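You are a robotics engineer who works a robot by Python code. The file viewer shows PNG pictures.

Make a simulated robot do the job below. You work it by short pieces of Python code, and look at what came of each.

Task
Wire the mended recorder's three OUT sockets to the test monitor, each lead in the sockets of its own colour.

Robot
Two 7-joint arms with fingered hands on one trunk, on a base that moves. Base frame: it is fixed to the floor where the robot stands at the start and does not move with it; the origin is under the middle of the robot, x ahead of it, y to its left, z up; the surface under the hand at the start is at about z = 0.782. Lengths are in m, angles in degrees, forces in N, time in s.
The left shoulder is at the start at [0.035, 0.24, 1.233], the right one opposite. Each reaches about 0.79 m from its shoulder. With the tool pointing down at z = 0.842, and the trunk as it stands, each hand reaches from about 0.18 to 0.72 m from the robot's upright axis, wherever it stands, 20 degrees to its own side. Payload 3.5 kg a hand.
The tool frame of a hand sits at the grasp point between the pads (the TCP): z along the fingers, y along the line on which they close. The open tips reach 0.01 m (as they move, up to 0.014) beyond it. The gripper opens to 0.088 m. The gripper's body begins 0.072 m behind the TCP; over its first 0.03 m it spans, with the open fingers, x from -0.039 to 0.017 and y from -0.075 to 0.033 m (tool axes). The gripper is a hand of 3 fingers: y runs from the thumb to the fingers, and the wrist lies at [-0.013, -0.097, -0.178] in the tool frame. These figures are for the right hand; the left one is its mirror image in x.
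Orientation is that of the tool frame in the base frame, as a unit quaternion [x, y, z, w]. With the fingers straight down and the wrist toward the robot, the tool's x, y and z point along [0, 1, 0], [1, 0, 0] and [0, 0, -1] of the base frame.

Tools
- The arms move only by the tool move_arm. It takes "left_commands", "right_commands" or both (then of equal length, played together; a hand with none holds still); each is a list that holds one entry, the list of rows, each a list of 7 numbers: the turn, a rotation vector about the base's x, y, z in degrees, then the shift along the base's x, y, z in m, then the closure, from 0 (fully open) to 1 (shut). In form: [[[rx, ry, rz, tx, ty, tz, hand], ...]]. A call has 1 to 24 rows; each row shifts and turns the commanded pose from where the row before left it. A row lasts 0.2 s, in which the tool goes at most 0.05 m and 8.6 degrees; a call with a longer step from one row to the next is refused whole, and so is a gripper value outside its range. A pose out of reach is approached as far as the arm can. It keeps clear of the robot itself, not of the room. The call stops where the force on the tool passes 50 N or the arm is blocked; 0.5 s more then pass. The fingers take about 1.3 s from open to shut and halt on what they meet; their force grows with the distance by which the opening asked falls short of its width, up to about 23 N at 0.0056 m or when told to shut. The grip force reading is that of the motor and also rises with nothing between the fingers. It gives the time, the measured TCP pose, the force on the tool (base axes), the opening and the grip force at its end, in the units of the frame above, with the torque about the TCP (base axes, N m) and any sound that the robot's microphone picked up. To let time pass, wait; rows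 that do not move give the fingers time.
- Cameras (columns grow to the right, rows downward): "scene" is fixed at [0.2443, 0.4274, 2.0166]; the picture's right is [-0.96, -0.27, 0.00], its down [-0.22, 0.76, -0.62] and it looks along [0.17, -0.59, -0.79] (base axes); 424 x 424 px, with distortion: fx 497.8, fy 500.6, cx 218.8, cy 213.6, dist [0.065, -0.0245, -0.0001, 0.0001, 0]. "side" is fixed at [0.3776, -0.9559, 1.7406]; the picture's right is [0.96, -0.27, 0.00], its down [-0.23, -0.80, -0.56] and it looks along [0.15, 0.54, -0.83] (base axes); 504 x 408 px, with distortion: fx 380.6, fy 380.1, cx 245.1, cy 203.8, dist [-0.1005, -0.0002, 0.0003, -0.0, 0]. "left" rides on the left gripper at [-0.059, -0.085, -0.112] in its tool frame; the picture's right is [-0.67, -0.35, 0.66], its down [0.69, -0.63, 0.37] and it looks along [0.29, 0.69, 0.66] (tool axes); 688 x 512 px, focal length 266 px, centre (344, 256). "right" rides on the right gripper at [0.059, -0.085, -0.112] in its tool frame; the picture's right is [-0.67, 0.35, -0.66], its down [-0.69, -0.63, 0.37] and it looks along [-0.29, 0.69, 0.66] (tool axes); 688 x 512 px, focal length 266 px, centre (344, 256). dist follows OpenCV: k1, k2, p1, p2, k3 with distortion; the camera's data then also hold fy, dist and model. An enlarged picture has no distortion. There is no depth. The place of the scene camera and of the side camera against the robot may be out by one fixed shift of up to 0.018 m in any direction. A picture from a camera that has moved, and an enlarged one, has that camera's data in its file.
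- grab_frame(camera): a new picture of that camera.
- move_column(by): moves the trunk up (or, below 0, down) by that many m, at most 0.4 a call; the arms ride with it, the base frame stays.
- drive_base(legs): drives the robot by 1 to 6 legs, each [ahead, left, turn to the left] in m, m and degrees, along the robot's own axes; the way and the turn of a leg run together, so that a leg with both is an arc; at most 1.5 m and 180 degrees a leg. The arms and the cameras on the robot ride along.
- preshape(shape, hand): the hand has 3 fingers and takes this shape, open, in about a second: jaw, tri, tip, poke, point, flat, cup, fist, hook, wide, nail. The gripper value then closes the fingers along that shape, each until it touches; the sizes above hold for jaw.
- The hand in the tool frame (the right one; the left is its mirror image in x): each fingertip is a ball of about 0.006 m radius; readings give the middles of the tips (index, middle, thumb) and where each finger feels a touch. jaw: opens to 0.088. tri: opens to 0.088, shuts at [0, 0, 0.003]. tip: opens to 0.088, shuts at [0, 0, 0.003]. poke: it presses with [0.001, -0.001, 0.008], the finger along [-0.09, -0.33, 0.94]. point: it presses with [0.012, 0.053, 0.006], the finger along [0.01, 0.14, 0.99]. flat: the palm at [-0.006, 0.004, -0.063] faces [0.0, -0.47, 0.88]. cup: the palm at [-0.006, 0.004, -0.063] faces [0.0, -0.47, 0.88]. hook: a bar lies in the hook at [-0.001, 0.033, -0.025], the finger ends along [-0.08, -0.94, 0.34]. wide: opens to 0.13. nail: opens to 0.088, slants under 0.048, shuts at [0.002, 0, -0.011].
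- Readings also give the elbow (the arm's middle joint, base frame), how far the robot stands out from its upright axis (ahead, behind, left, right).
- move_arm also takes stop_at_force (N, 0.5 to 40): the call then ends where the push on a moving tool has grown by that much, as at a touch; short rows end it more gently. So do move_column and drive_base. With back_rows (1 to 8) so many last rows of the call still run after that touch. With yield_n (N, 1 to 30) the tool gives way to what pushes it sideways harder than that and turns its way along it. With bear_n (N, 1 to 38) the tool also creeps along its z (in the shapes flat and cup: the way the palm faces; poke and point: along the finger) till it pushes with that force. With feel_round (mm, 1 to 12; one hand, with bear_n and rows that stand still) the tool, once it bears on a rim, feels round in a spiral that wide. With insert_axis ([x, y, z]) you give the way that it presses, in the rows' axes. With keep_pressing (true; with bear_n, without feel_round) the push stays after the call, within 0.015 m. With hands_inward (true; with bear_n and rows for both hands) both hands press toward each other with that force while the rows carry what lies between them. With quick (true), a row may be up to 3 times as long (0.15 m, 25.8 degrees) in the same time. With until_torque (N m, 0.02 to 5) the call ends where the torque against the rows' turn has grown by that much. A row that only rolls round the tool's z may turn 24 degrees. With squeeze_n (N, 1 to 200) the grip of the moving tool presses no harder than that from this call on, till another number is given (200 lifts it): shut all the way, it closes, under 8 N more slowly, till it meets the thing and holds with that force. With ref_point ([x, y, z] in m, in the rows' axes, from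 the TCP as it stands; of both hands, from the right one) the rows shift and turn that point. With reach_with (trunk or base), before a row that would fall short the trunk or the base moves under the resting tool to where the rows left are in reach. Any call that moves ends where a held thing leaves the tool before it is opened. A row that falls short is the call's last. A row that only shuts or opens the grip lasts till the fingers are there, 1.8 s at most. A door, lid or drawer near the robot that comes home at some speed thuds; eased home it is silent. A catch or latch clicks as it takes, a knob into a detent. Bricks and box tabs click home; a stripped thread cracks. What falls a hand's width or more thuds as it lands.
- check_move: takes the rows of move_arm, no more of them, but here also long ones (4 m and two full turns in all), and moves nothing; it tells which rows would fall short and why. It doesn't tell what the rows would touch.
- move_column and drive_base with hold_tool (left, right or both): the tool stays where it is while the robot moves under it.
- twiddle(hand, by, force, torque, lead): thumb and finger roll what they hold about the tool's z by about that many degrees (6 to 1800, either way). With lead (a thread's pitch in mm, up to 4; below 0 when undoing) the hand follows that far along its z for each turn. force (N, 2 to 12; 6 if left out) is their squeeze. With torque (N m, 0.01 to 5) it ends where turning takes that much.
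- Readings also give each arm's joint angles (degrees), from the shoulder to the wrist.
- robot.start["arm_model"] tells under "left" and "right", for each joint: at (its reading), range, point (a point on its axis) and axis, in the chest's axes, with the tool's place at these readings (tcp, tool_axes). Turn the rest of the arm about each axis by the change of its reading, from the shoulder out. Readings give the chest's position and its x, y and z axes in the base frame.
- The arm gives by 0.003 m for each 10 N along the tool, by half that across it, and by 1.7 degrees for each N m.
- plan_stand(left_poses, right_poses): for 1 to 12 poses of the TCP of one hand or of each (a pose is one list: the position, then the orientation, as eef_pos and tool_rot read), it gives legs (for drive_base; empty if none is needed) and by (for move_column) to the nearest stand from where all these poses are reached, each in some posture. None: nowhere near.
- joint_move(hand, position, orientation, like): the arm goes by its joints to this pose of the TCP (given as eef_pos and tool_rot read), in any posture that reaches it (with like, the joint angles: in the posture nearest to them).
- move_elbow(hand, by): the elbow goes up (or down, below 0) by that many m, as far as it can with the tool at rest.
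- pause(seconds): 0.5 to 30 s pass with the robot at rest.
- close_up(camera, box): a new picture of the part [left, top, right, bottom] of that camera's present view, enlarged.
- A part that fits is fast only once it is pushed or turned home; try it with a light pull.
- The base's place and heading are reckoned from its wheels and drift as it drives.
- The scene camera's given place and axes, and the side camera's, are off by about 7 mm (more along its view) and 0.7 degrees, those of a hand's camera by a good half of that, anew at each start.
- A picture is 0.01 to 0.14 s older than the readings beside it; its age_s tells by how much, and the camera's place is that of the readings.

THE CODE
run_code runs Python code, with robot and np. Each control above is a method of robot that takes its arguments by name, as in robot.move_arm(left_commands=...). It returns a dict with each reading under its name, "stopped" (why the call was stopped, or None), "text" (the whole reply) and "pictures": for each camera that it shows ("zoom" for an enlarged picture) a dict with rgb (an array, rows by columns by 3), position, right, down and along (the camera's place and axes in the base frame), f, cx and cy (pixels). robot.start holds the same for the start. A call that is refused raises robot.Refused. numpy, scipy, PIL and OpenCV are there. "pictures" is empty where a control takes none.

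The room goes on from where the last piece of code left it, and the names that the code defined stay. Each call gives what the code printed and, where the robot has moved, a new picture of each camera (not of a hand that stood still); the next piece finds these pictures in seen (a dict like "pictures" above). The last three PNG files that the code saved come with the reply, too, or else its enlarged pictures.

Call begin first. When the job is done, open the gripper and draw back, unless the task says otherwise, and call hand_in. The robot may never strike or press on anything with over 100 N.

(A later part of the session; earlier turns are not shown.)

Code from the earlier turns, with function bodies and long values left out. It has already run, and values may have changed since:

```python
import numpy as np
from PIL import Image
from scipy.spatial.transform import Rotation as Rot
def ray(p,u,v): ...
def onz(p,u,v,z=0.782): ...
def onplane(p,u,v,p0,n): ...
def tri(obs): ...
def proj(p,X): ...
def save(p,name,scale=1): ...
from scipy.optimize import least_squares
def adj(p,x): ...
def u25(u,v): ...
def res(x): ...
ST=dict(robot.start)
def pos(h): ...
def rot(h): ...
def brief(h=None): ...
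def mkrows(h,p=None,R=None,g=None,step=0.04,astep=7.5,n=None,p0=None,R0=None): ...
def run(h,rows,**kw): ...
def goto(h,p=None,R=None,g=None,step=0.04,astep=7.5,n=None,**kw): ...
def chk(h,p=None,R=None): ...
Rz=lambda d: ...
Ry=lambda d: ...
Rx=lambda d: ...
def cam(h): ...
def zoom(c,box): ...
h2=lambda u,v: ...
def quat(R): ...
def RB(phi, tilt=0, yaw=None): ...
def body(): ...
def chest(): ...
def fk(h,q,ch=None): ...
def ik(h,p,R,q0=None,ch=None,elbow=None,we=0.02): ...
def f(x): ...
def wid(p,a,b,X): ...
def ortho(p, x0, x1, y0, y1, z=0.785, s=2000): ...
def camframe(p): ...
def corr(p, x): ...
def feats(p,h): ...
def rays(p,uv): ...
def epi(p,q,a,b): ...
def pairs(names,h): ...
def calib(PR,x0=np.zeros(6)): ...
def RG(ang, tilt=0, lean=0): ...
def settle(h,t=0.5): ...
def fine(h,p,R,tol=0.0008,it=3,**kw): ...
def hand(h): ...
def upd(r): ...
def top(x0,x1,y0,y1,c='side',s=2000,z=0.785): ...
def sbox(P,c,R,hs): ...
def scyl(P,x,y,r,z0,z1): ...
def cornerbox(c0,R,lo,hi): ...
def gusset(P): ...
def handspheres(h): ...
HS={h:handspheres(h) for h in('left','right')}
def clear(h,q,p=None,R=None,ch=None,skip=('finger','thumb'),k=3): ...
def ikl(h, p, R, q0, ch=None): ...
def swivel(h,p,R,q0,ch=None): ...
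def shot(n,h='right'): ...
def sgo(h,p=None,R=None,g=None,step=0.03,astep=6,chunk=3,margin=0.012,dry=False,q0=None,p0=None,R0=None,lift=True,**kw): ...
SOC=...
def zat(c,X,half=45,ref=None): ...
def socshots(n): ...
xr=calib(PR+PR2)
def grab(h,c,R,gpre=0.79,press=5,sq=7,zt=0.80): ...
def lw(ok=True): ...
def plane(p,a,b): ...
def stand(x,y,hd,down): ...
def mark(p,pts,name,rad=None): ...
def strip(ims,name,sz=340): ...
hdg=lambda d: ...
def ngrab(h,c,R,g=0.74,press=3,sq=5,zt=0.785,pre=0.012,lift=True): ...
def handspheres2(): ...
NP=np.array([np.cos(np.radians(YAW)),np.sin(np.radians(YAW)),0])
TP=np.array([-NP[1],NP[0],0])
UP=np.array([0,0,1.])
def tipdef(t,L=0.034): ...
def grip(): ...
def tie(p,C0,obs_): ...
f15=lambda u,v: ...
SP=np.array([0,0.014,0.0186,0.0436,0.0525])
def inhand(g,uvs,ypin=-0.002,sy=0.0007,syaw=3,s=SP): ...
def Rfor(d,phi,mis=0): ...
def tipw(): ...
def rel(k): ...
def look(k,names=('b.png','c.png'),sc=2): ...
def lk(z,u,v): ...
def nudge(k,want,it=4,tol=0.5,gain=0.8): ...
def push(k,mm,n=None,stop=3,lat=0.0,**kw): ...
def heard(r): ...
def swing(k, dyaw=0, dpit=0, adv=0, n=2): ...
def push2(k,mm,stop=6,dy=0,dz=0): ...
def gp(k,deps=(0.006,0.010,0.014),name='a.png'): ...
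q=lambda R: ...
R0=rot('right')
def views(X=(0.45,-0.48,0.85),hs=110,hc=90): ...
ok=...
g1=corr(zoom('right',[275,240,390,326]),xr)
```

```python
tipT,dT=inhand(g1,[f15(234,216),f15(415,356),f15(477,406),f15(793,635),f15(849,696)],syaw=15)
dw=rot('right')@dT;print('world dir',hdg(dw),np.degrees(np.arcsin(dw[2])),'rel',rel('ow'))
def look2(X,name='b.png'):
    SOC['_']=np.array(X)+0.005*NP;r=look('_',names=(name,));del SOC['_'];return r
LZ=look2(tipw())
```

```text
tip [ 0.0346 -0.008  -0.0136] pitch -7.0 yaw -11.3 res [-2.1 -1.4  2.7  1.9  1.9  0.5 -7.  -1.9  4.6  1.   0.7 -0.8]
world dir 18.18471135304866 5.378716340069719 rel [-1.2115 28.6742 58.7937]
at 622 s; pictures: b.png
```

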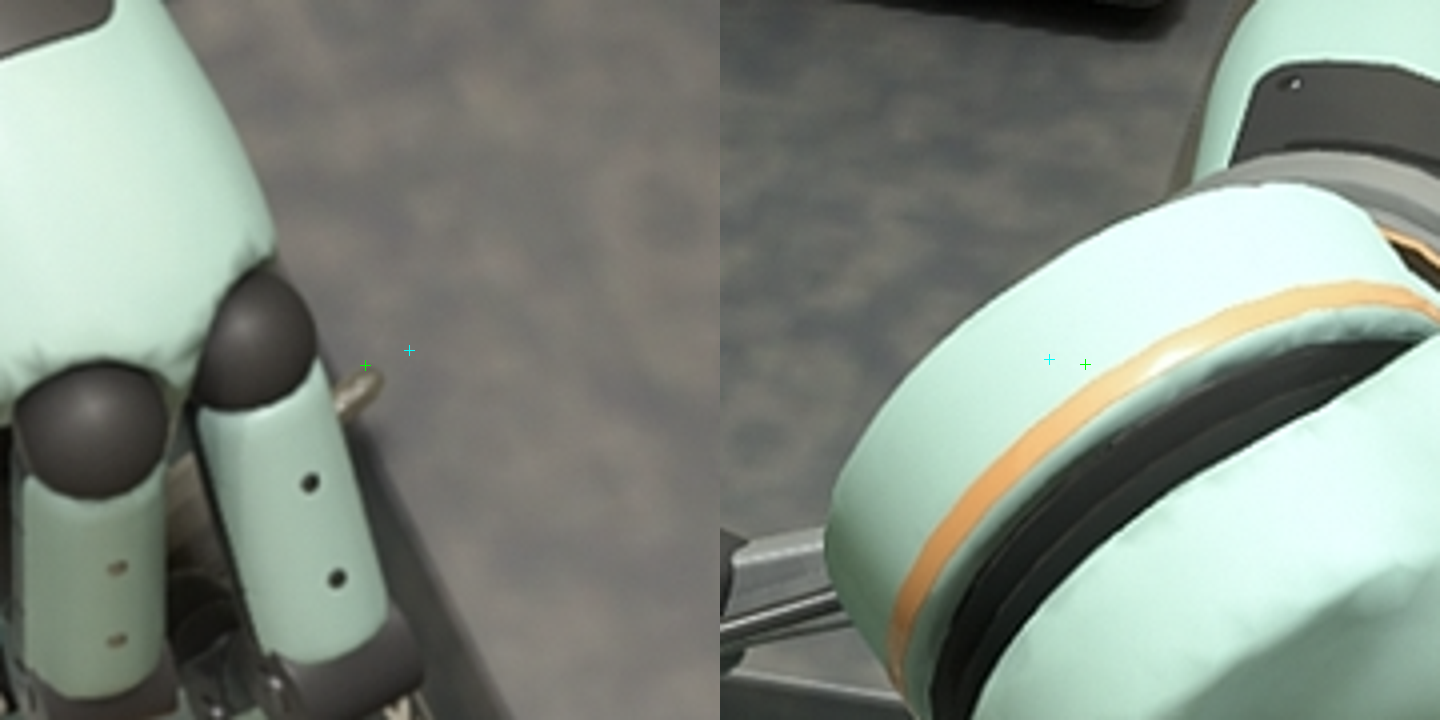

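```python
X,e=tri([lk(LZ[0],378,374),(g1,*f15(234,216))]);print(X,e)
t2=rot('right').T@(X-pos('right'));print(t2,tipT)
pin=np.array([0.0043,-0.0019,-0.0110]);d2=(t2-pin)/np.linalg.norm(t2-pin);print(d2,dT)
tipT=t2;dT=(d2+dT)/np.linalg.norm(d2+dT)
for phi in (16,22):
  for mis in (0,-5):
    Ri=Rfor(dT,phi,mis)
    for dep in (-0.005,0.014):
        p=SOC['ow']+dep*NP-Ri@tipT
        qq,e=ikl('right',p,Ri,np.array(ST['right_joint angles'],float))
        print(phi,mis,dep,p.round(3),qq.round(0),round(e,4),clear('right',qq,p,Ri,skip=(),k=3))
print(HS['right'][0],HS['right'][1].round(3),HS['right'][2])
```

```text
[ 0.6436 -0.6401  0.8816] [0.0008 0.0008]
[ 0.0347 -0.007  -0.0129] [ 0.0346 -0.008  -0.0136]
[ 0.9841 -0.1668 -0.0608] [ 0.9731 -0.1966 -0.1202]
16 0 -0.005 [ 0.605 -0.673  0.814] [ 60.  47. -49.  26.  52. -97. 131.] 0.0 [(0.013, 'palm', 'rec'), (0.025, 'thumb', 'table'), (0.038, 'finger', 'mon')]
16 0 0.014 [ 0.624 -0.672  0.814] [ 66.  41. -50.  11.  47. -86. 124.] 0.0128 [(-0.003, 'thumb', 'rec'), (0.021, 'finger', 'mon'), (0.025, 'thumb', 'table')]
16 -5 -0.005 [ 0.606 -0.674  0.811] [ 55.  52. -47.  38.  52. -99. 138.] 0.0 [(0.017, 'palm', 'rec'), (0.022, 'thumb', 'table'), (0.037, 'finger', 'gusset')]
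16 -5 0.014 [ 0.625 -0.673  0.811] [ 63.  43. -51.  17.  47. -86. 128.] 0.0001 [(0.0, 'thumb', 'rec'), (0.022, 'thumb', 'table'), (0.024, 'finger', 'mon')]
22 0 -0.005 [ 0.605 -0.674  0.814] [ 60.  46. -51.  26.  48. -99. 136.] 0.0 [(0.009, 'palm', 'rec'), (0.021, 'thumb', 'table'), (0.039, 'finger', 'mon')]
22 0 0.014 [ 0.624 -0.673  0.814] [ 74.  29. -58.   2.  39. -72. 119.] 0.0136 [(-0.007, 'palm', 'rec'), (0.021, 'thumb', 'table'), (0.022, 'finger', 'mon')]
22 -5 -0.005 [ 0.607 -0.675  0.812] [  55.   50.  -49.   38.   47. -100.  142.] 0.0 [(0.014, 'cam', 'rec'), (0.018, 'thumb', 'table'), (0.038, 'finger', 'gusset')]
22 -5 0.014 [ 0.625 -0.674  0.812] [ 63.  41. -53.  15.  42. -87. 133.] 0.0001 [(-0.003, 'palm', 'rec'), (0.018, 'thumb', 'table'), (0.024, 'finger', 'mon')]
['finger', 'finger', 'finger', 'finger', 'finger', 'thumb', 'thumb', 'thumb', 'palm', 'palm', 'palm', 'flange', 'cam', 'cam'] [[ 0.003  0.008 -0.011]
 [ 0.003  0.024 -0.019]
 [ 0.005  0.044 -0.034]
 [ 0.005  0.036 -0.065]
 [-0.012  0.03  -0.027]
 [ 0.002 -0.012 -0.011]
 [ 0.001 -0.036 -0.013]
 [ 0.    -0.045 -0.045]
 [-0.011  0.008 -0.09 ]
 [-0.011 -0.02  -0.09 ]
 [-0.011 -0.05  -0.09 ]
 [-0.013 -0.058 -0.127]
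 [ 0.063 -0.088 -0.114]
 [ 0.023 -0.075 -0.123]] [0.007 0.008 0.01  0.012 0.01  0.007 0.01  0.013 0.028 0.028 0.028 0.042
 0.021 0.013]
at 622 s; pictures: none, as the robot has not moved
```

```python
upd(robot.move_column(by=-0.05,hold_tool='both'));body();print(pos('right'),ST['right_elbow'],ST['right_joint angles'])
Ri=Rfor(dT,20,-2)
pre=SOC['ow']-0.007*NP-Ri@tipT
sgo('right',pre,Ri,dry=True)
ok=sgo('right',pre+[-0.002,0,0.02],Ri,step=0.012,lift=False,margin=0.006,stop_at_force=5)
if ok: ok=sgo('right',pre,Ri,step=0.007,lift=False,margin=0.006,stop_at_force=4)
settle('right');hand('right');print(rel('ow'))
g2=corr(zoom('right',[275,240,390,326]),xr);Image.fromarray(g2['rgb']).resize((1032,768),Image.BICUBIC).save('a.png')
LZ=look('ow')
```

```text
base [0.0105, -0.1014, 5.4] chest [0.0482, -0.0964, 1.0996] tilt 11.6 travel [-0.179, 0.275] out [0.663, 0.245, 0.526, 0.639]
[ 0.6093 -0.655   0.8702] [0.2971, -0.5676, 1.0335] [50.3, 71.2, -40.6, 77.8, 62.3, -120.7, 146.1]
dry [ 0.604 -0.675  0.813] q [  54.   61.  -43.   57.   61. -118.  147.] ik 0.0 el [ 0.328 -0.531  1.005] worst (0.013, 'cam', 'rec')
right at [ 0.6027 -0.6728  0.8325] q [  54.   63.  -40.   60.   63. -123.  148.] el [0.3215, -0.5385, 1.0121] worst (0.025, 'palm', 'rec') now (0.025, 'palm', 'rec')
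right at [ 0.6039 -0.6749  0.8117] q [  53.   62.  -42.   58.   60. -119.  147.] el [0.3224, -0.5332, 1.0052] worst (0.012, 'cam', 'rec') now (0.012, 'cam', 'rec')
right p [ 0.6039 -0.6749  0.8119] w 0.004 gf 11.2 F [0.19, -0.16, -0.05] [0.2, -0.6, 0.0] 
   tips [[0.0035, 0.0073, -0.0094], [-0.0072, -0.0017, -0.0493], [0.003, -0.0107, -0.0106]] 
   touch [[0.0042, 0.004, -0.0103], None, [0.0029, -0.0064, -0.0107]]
[-7.0095 -0.32   -1.113 ]
at 628 s; pictures: scene, right, side, a.png, b.png
```

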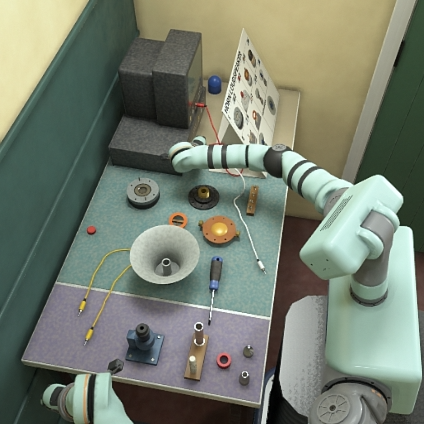

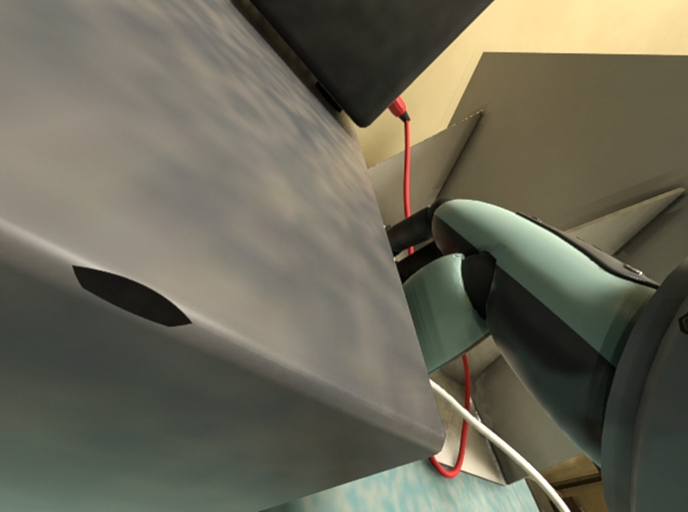

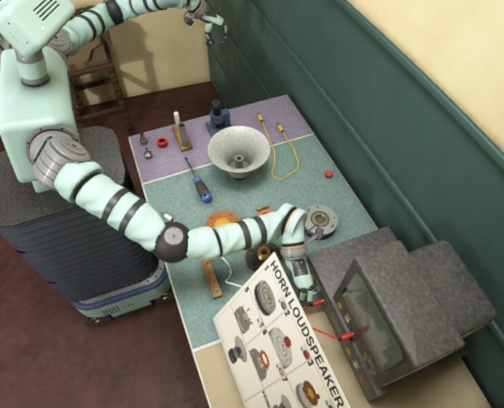

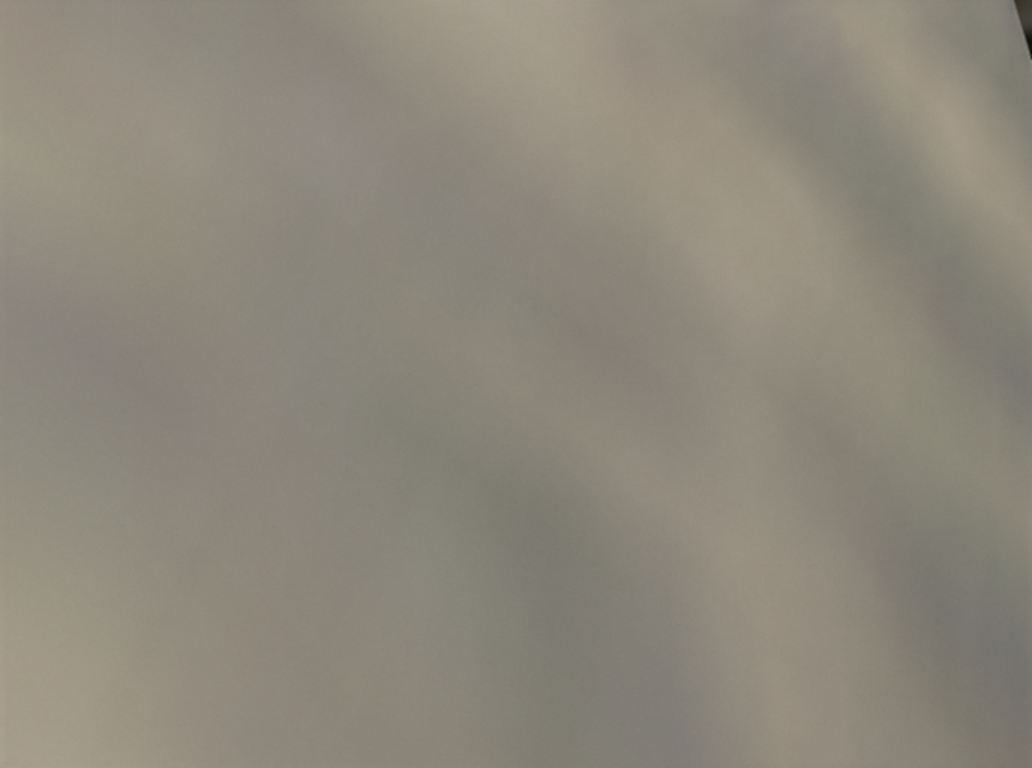

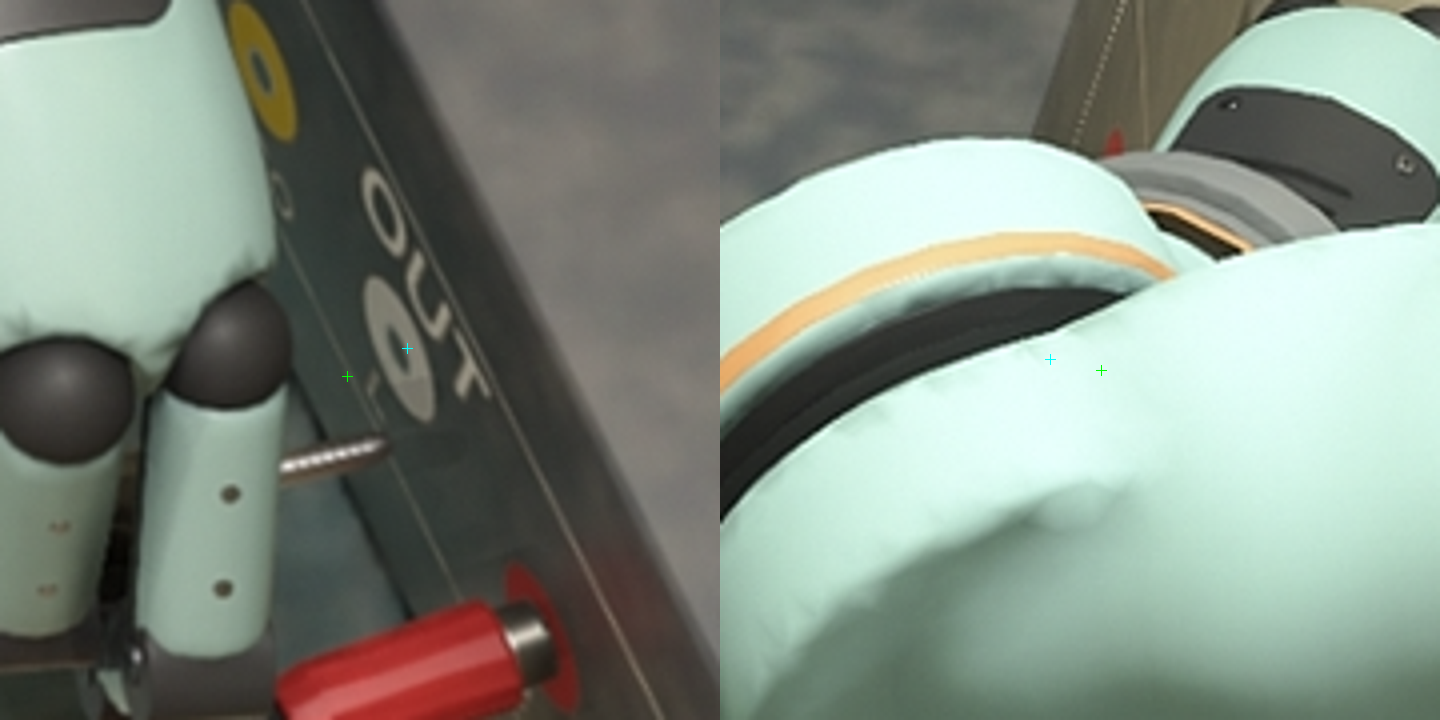

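```python
p0=pos('right');R0=rot('right')
ok=sgo('right',p0+[-0.006,0.006,0.006],R0,step=0.005,lift=False,margin=0.006,stop_at_force=4)
tipT=np.array([0.0365,-0.001,-0.007]);Ri=RB(16,6)
pre=SOC['ow']-0.010*NP-Ri@tipT;print(pre)
if ok: ok=sgo('right',pre,Ri,step=0.005,astep=3,lift=False,margin=0.006,stop_at_force=4)
settle('right');hand('right');print(rel('ow'))
g2=corr(zoom('right',[275,240,390,326]),xr);Image.fromarray(g2['rgb']).resize((1032,768),Image.BICUBIC).save('a.png')
LZ=look('ow')
```

```text
right at [ 0.5973 -0.6701  0.8185] q [  52.   63.  -40.   62.   63. -123.  150.] el [0.3172, -0.5385, 1.0059] worst (0.015, 'cam', 'rec') now (0.021, 'cam', 'rec')
[ 0.6013 -0.6744  0.813 ]
right at [ 0.6024 -0.6734  0.813 ] q [  44.   71.  -40.   74.   58. -104.  142.] el [0.28, -0.5715, 1.0209] worst (0.023, 'cam', 'rec') now (0.03, 'cam', 'rec')
right p [ 0.6024 -0.6733  0.8131] w 0.0046 gf 10.5 F [0.3, -0.14, -0.3] [0.3, -1.6, 0.0] 
   tips [[0.004, 0.006, -0.0099], [-0.0072, -0.0017, -0.0493], [0.004, -0.0119, -0.0108]] 
   touch [[0.0035, 0.003, -0.0107], None, [0.004, -0.0081, -0.0107]]
[-8.8446  1.2536 -0.0115]
at 632 s; pictures: scene, right, side, a.png, b.png
```

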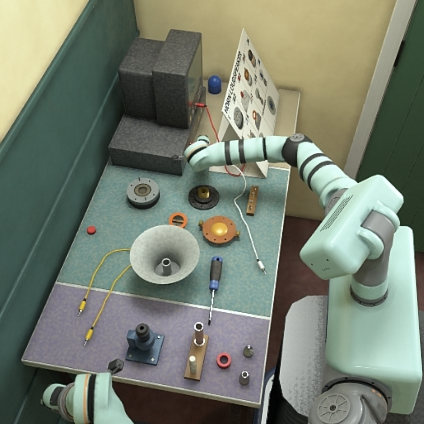

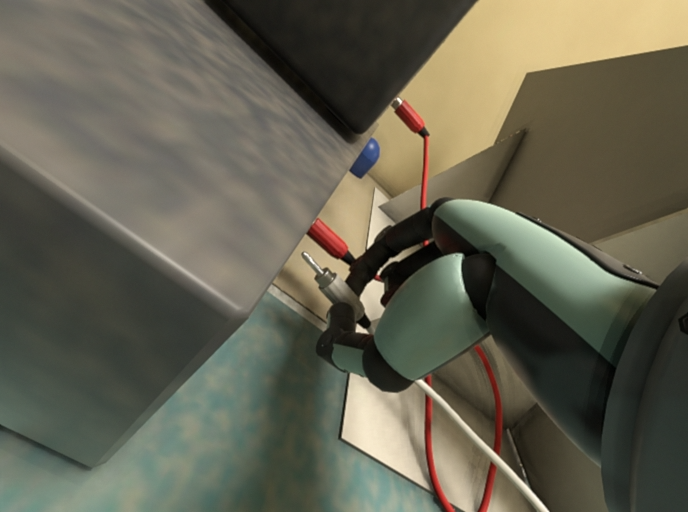

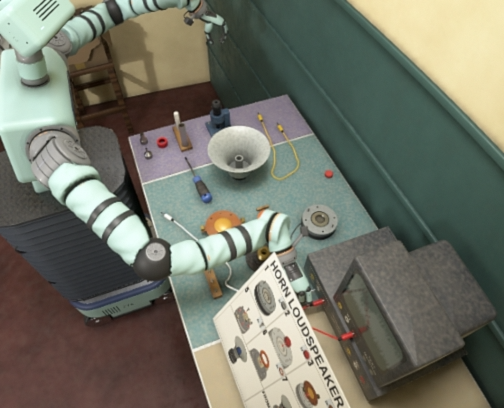

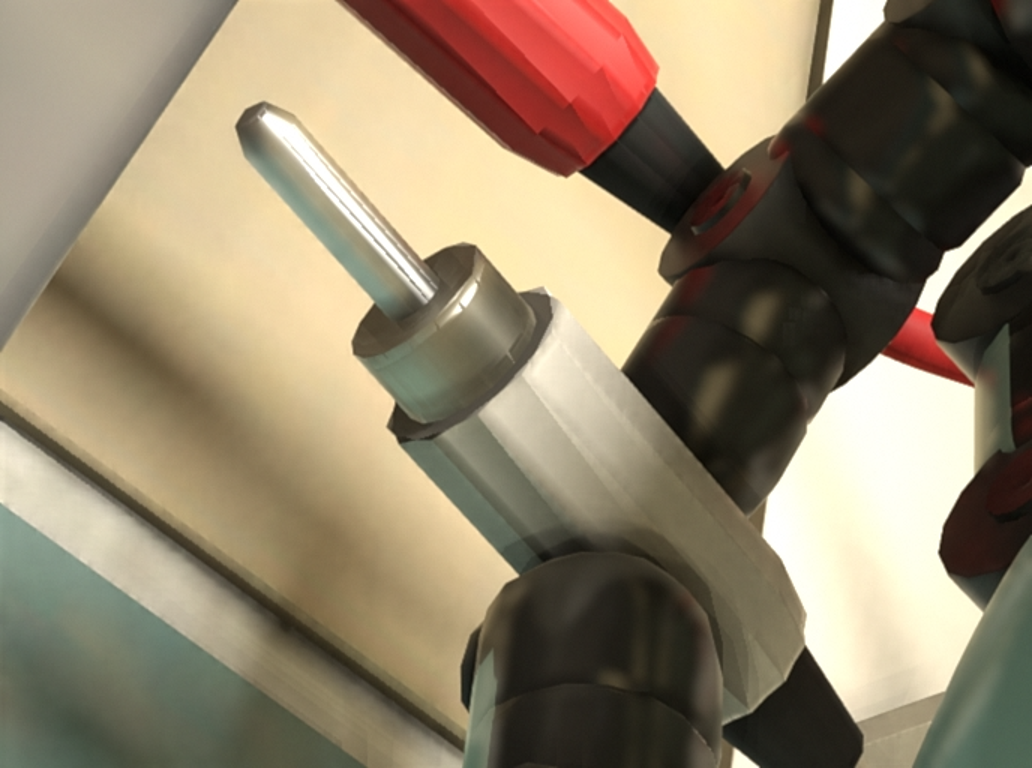

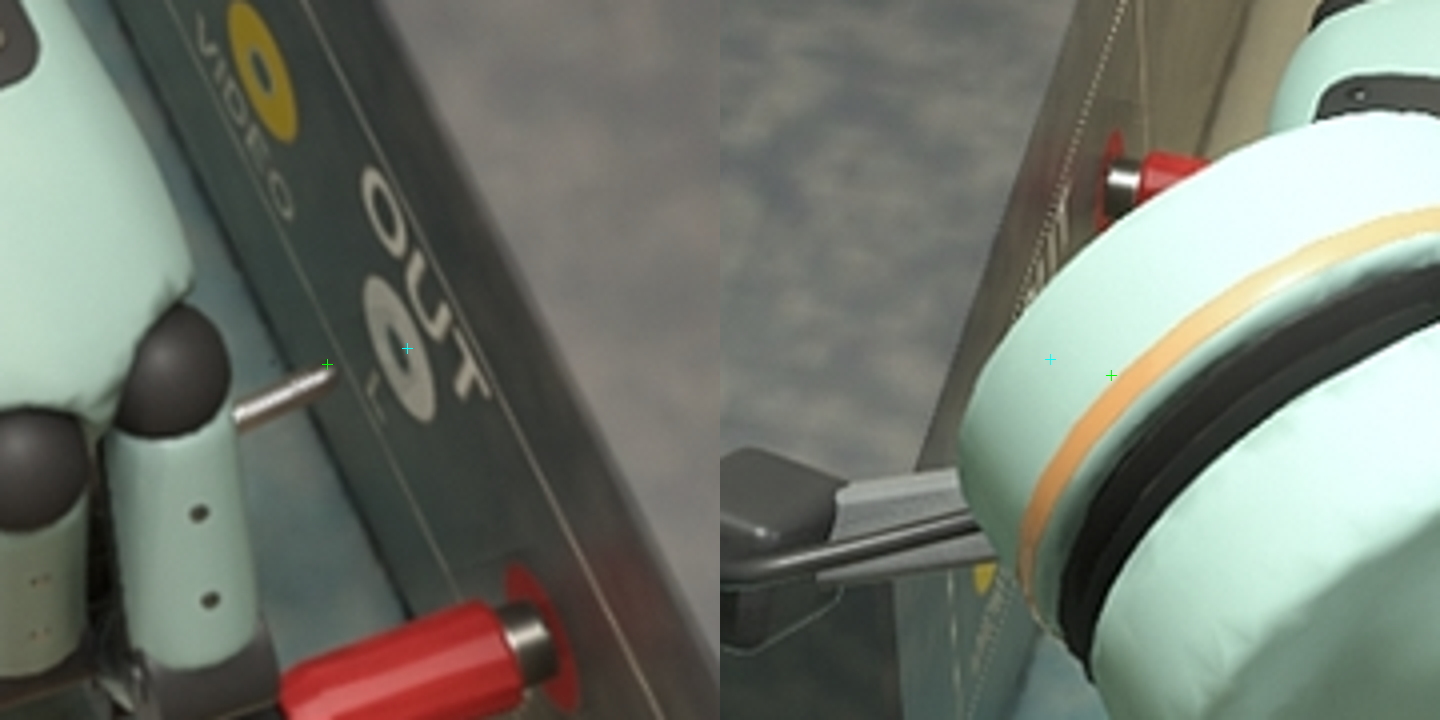

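```python
t1,d1=inhand(g2,[f15(250,114),f15(414,301),f15(470,361),f15(768,683),None],syaw=15)
X,e=tri([lk(LZ[0],335,374),(g2,*f15(250,114))]);print(X,e)
t2=rot('right').T@(X-pos('right'));print(t2)
pin=np.array([0.0038,-0.0023,-0.0107]);d2=(t2-pin)/np.linalg.norm(t2-pin);print(d2,d1)
tipT=t2;dT=(d2+d1)/np.linalg.norm(d2+d1)
dw=rot('right')@dT;print('world dir',hdg(dw),np.degrees(np.arcsin(dw[2])),'rel',rel('ow'))
# pin direction from two planes (side line, hand line)
def plane(z,a,b):
    o,d1=ray(z,*a);o,d2=ray(z,*b);n=np.cross(d1,d2);return n/np.linalg.norm(n)
n1=plane(LZ[0],lk(LZ[0],335,374)[1:],lk(LZ[0],238,417)[1:]);n2=plane(g2,f15(250,114),f15(768,683))
dd=np.cross(n1,n2);dd/=np.linalg.norm(dd);dd*=np.sign(dd@NP);print('planes',hdg(dd),np.degrees(np.arcsin(dd[2])),'angle',np.degrees(np.arccos(abs(n1@n2))))
```

```text
tip [ 0.0351  0.0061 -0.0052] pitch 7.0 yaw 11.9 res [-1.3 -0.2  0.7 -0.4  0.5 -0.1 -0.   1.   1.7  0.8]
[ 0.637  -0.6693  0.8267] [0. 0.]
[ 0.036   0.0023 -0.0098]
[0.9895 0.1421 0.027 ] [0.9713 0.2054 0.1201]
world dir -5.158765092356635 4.364541539739288 rel [-9.6128 -1.1583  3.5748]
planes 5.0293167164696335 10.576291049555575 angle 73.42882190026414
at 632 s; pictures: none, as the robot has not moved
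```

```python
def fit2(g,uvs,others,pin,spin=(0.0007,0.002)):
    # others: list of (z, kind, s, (u,v)) kind 'pt' at distance s from tip, or 'line'
    P,R=g['tcp'],g['R']
    def dirv(x): return np.array([np.cos(x[3])*np.cos(x[4]),np.sin(x[4]),np.sin(x[3])*np.cos(x[4])])
    def f(x):
        d=dirv(x);r=[(proj(g,P+R@(x[:3]-k*d))-uv)/w for k,uv,w in zip(SP,uvs,(2,2,2,5,3)) if uv is not None]
        for z,kind,s,uv in others:
            a=proj(z,P+R@x[:3])
            if kind=='pt': r.append((proj(z,P+R@(x[:3]-s*d))-np.array(uv))/1.0)
            else:
                b=proj(z,P+R@(x[:3]-0.02*d));t=(b-a)/np.linalg.norm(b-a);e=np.array(uv)-a;r.append([(e[0]*t[1]-e[1]*t[0])/0.6])
        k=(x[0]-pin[0])/d[0];c=x[:3]-k*d
        return np.r_[np.concatenate(r),(c[1]-pin[1])/spin[0],(c[2]-pin[2])/spin[1]]
    o=least_squares(f,[0.036,-0.002,-0.007,0.1,0],x_scale=[.001,.001,.001,.02,.02]);x=o.x
    d=dirv(x);dw=R@d
    print('tip',x[:3],'pitch %.1f yaw %.1f'%tuple(np.degrees(x[3:])),'world hdg %.1f pitch %.1f'%(hdg(dw),np.degrees(np.arcsin(dw[2]))),'res',o.fun.round(1));return x[:3],d
sd=lambda u,v,i=0:tuple(np.array(lk(LZ[i],u,v)[1:])+np.array([1.5,0])*(i==0))
tipT,dT=fit2(g2,[f15(250,114),f15(414,301),f15(470,361),f15(768,683),None],[(LZ[0],'pt',0,sd(335,374)),(LZ[0],'line',0,sd(238,417))],[0.0038,-0.0023,-0.009])
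print(rel('ow'))
```

```text
tip [ 0.0361  0.003  -0.0089] pitch 0.3 yaw 6.9 world hdg -1.0 pitch 7.3 res [-1.5 -1.1  1.1  0.4  0.7  0.8 -1.6 -0.4 -0.2  2.4  1.7  2.  -0.1]
[-9.3997 -2.0715  2.9513]
at 632 s; pictures: none, as the robot has not moved
```

```python
def aim(k,dyaw,dpit,dist,step=0.003):
    R0=rot('right');R1=Rot.from_rotvec(np.radians(UP*dyaw-TP*dpit)).as_matrix()@R0
    p=SOC[k]-dist/1000*NP-R1@tipT
    ok=sgo('right',p,R1,step=step,astep=2,lift=False,margin=0.005,stop_at_force=4);settle('right');print(rel(k));return ok
aim('ow',4,-4,5)
nudge('ow',[-4.5,0,0],gain=0.55,it=3,tol=0.7)
hand('right')
g2=corr(zoom('right',[275,240,390,326]),xr);Image.fromarray(g2['rgb']).resize((1032,768),Image.BICUBIC).save('a.png')
LZ=look('ow')
```

```text
right at [ 0.6055 -0.6749  0.811 ] q [  45.   71.  -41.   72.   57. -102.  134.] el [0.2803, -0.5743, 1.0213] worst (0.028, 'cam', 'rec') now (0.028, 'cam', 'rec')
[-5.8743 -1.5906 -1.2816]
    [-5.8809 -1.6904  0.9184]
    [-4.5042 -0.5792 -0.6816]
    [-4.6644  1.5361  1.0184]
right p [ 0.6064 -0.6718  0.8135] w 0.0046 gf 11.0 F [0.09, 0.18, -0.36] [-0.4, -0.9, -0.7] 
   tips [[0.004, 0.006, -0.0099], [-0.0072, -0.0017, -0.0493], [0.004, -0.0119, -0.0108]] 
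   touch [[0.0041, 0.0026, -0.011], None, [0.0038, -0.0077, -0.01]]
at 637 s; pictures: scene, right, side, a.png, b.png
```

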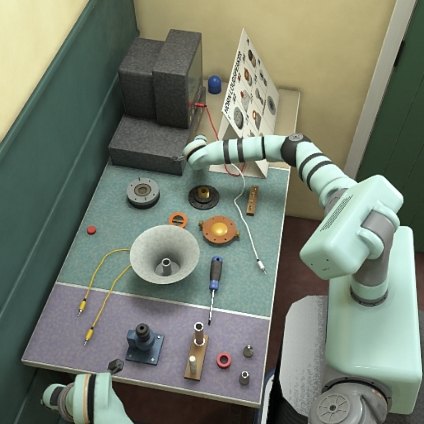

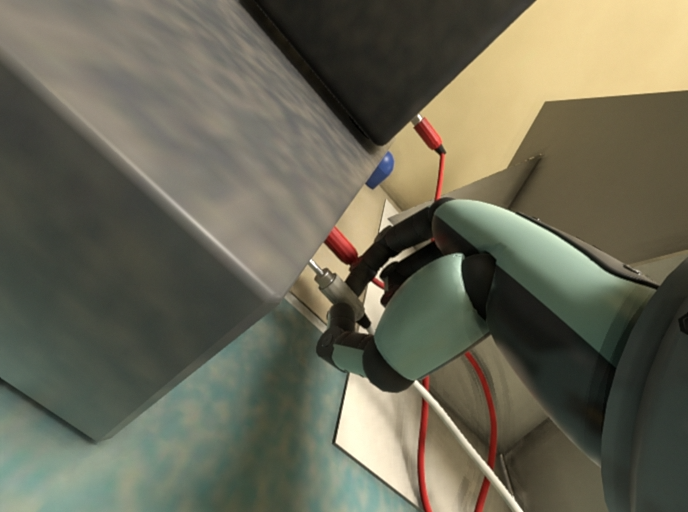

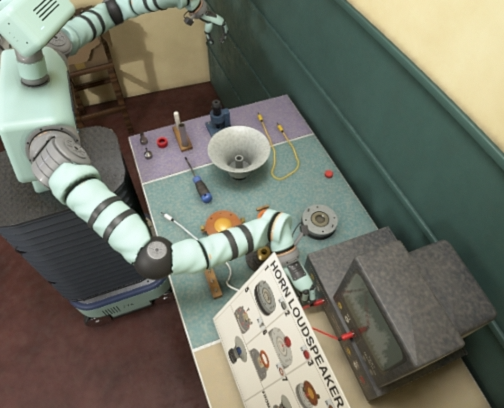

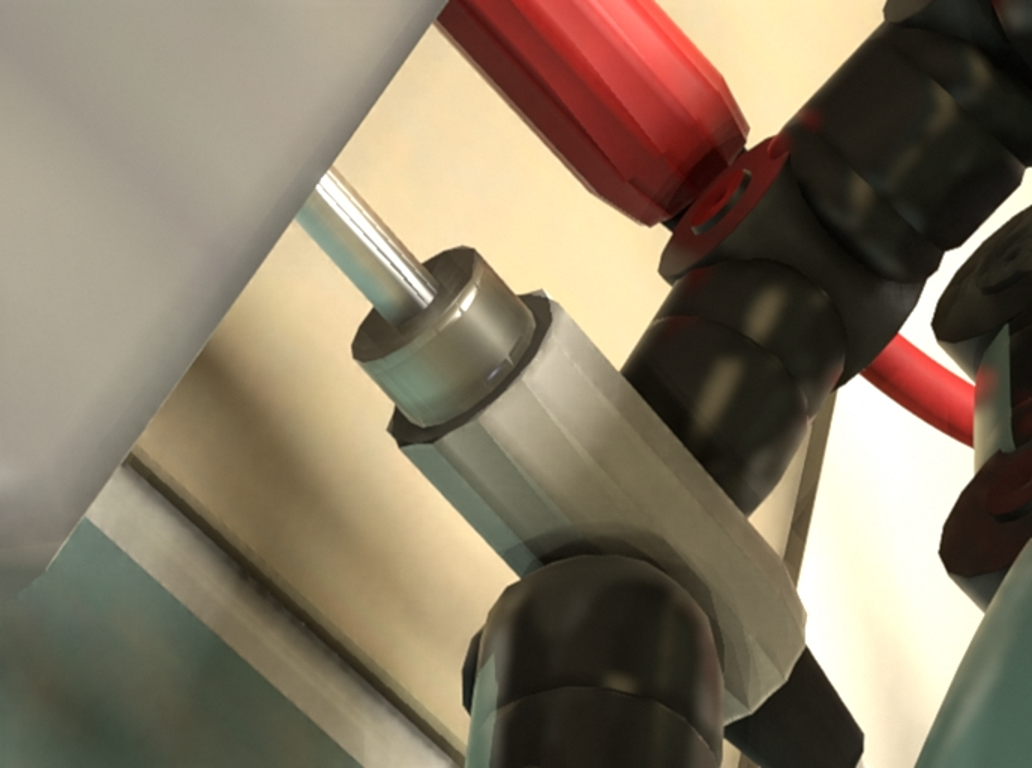

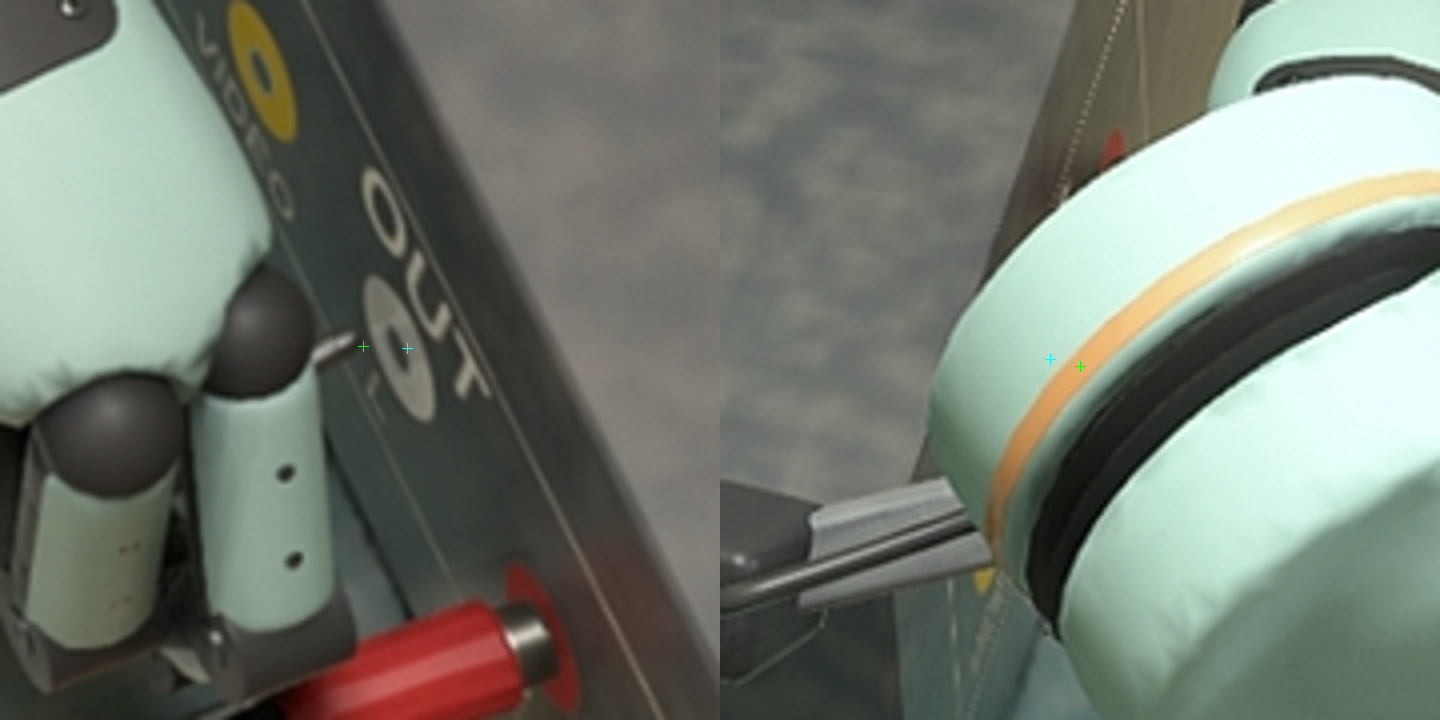

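```python
tipT=tipT+rot('right').T@(0.0005*TP+0.0003*UP)
r=push2('ow',1.5,stop=3,dy=-1.6,dz=-1.0)
LZ=look('ow')
```

```text
rel [-3.7  1.1  1.4] F [-0.   0.2  0. ] M [0.0, -0.01, -0.04] w 0.0046 []
at 638 s; pictures: scene, side, b.png
```

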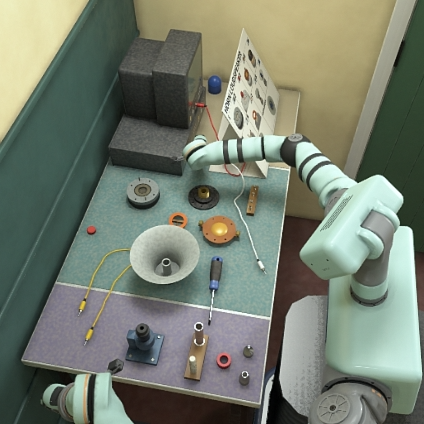

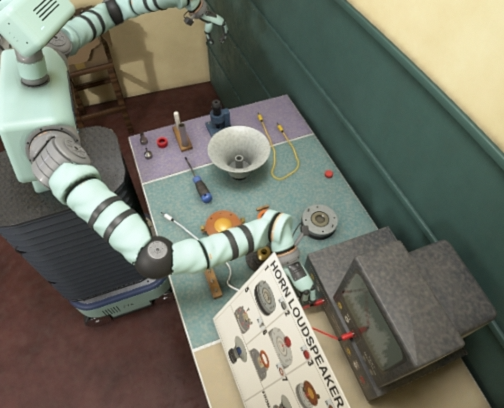

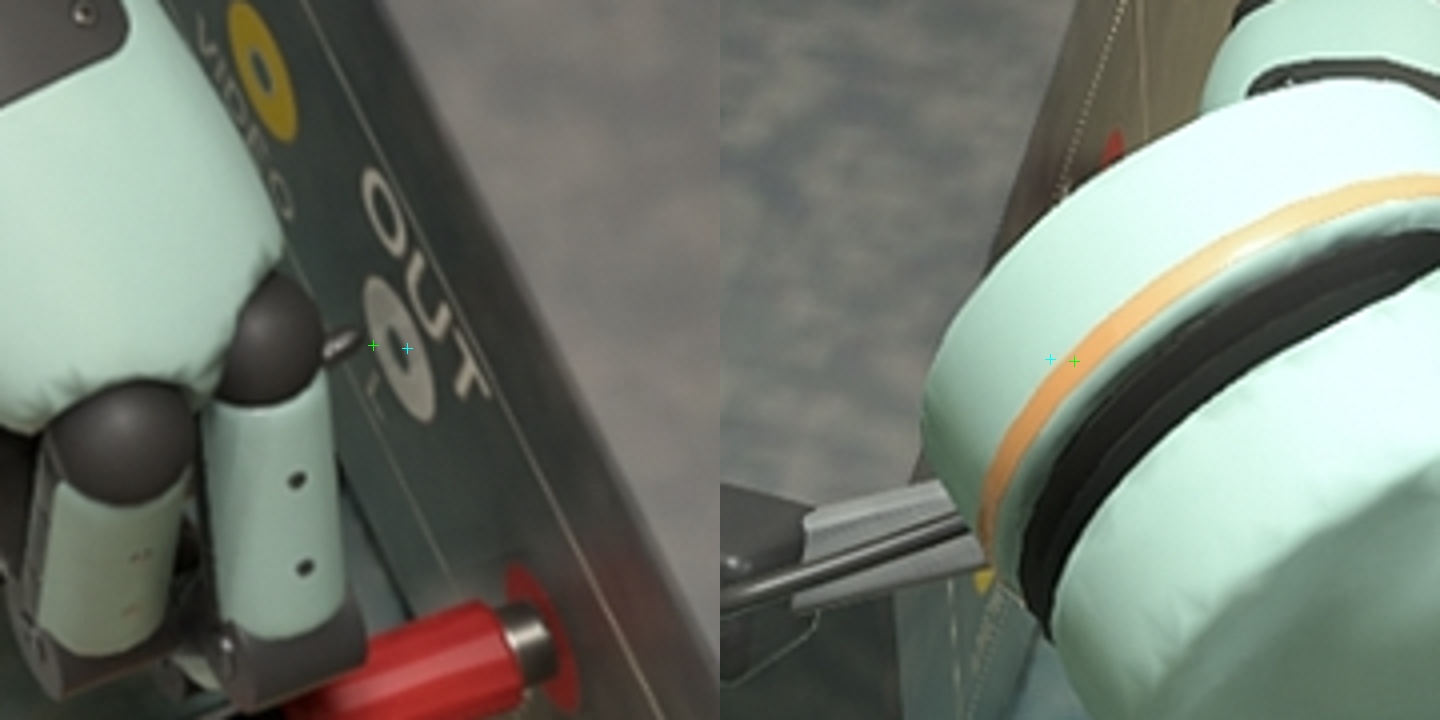

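```python
hand('right')
g3=corr(zoom('right',[275,240,390,326]),xr)
Image.fromarray(np.hstack([g2['rgb'],g3['rgb']])).save('a.png')
Image.fromarray(LZ[0]['rgb']).resize((1008,816),Image.BICUBIC).save('c.png')
```

```text
right p [ 0.6074 -0.6727  0.8136] w 0.0046 gf 11.2 F [-0.02, 0.17, 0.03] [0.1, -0.7, 0.0] 
   tips [[0.004, 0.0072, -0.0102], [-0.0072, -0.0017, -0.0493], [0.0033, -0.0118, -0.0107]] 
   touch [[0.0035, 0.0041, -0.011], None, [0.0031, -0.0084, -0.0117]]
at 638 s; pictures: a.png, c.png
```

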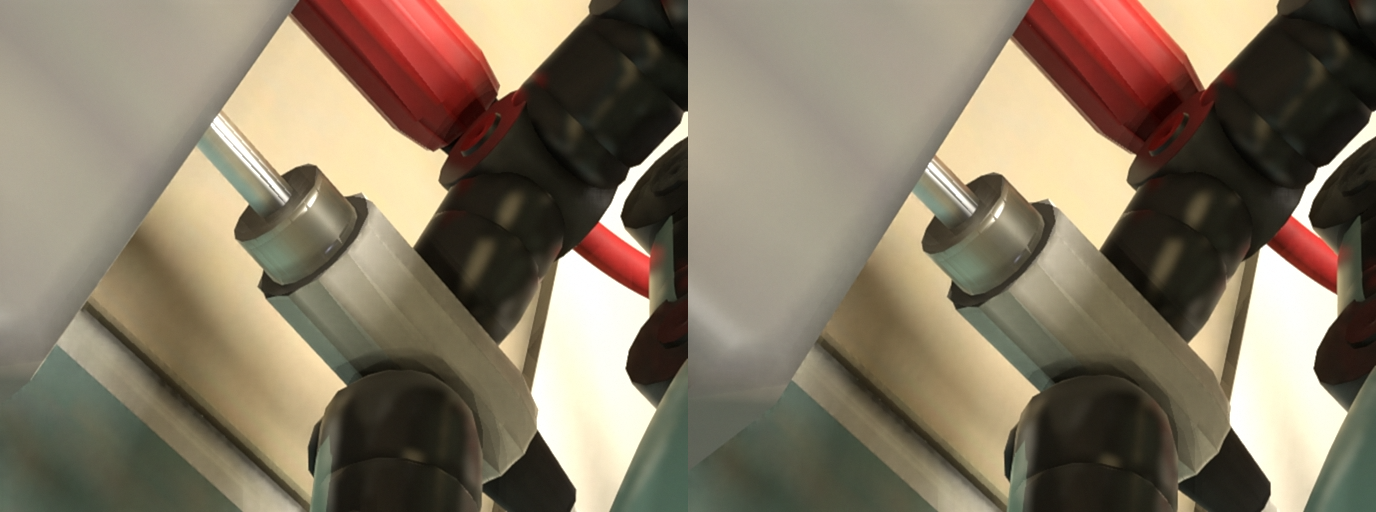

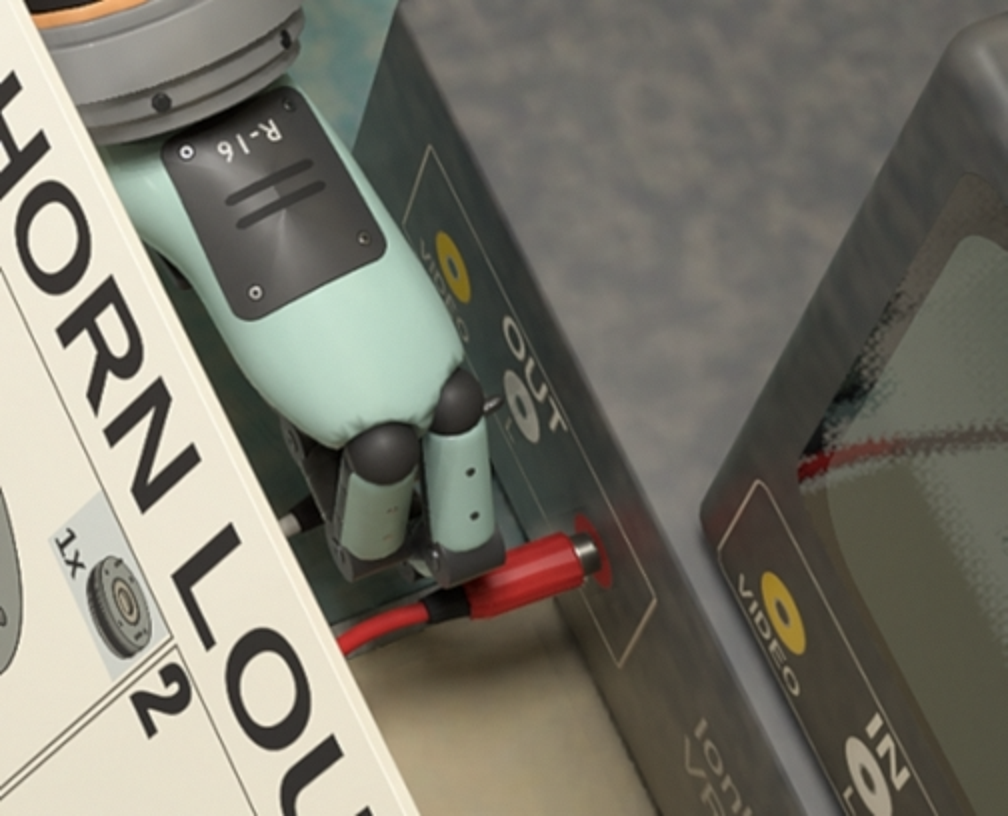

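```python
tipT,dT=fit2(g3,[None,(274,211),(314,252),(515,455),None],[(LZ[0],'pt',0,sd(359,337)),(LZ[0],'pt',0.0525,(297/2-0.25+1.5,521/2-0.25))],[0.0035,-0.0023,-0.009],spin=(0.001,0.003))
print(rel('ow'))
```

```text
tip [ 0.035  -0.0003 -0.008 ] pitch -3.8 yaw -1.6 world hdg 12.2 pitch 5.1 res [ 0.6  0.7 -0.9 -1.7 -3.4 -5.  -3.8  0.2 -5.3 -1.4  2.9  1. ]
[-5.0425  3.3626 -0.7223]
at 638 s; pictures: none, as the robot has not moved
```

```python
X,e=tri([(LZ[0],*sd(359,337)),(g3,165,85)]);print(X,e)
tipT=rot('right').T@(X-pos('right'));print(tipT,rel('ow'))
aim('ow',-6,0,4.5)
hand('right')
g3=corr(zoom('right',[275,240,390,326]),xr);Image.fromarray(g3['rgb']).resize((1032,768),Image.BICUBIC).save('a.png')
LZ=look('ow');Image.fromarray(LZ[0]['rgb']).resize((1008,816),Image.BICUBIC).save('c.png')
```

```text
[ 0.642  -0.6652  0.8234] [0.0005 0.0005]
[ 0.0357  0.0008 -0.0088] [-4.3182  2.6195  0.3261]
right at [ 0.6074 -0.6732  0.8119] q [  49.   68.  -42.   68.   60. -108.  139.] el [0.2976, -0.5607, 1.0163] worst (0.026, 'cam', 'rec') now (0.026, 'cam', 'rec')
[-4.046  -1.6124 -1.7905]
right p [ 0.6073 -0.6733  0.8117] w 0.0046 gf 11.0 F [0.04, 0.21, 0.14] [0.0, -0.2, -0.3] 
   tips [[0.0035, 0.0059, -0.0101], [-0.0072, -0.0017, -0.0493], [0.0033, -0.0118, -0.0107]] 
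   touch [[0.0047, 0.0036, -0.0108], None, [0.0029, -0.0078, -0.0104]]
at 640 s; pictures: scene, right, side, a.png, b.png, c.png
```

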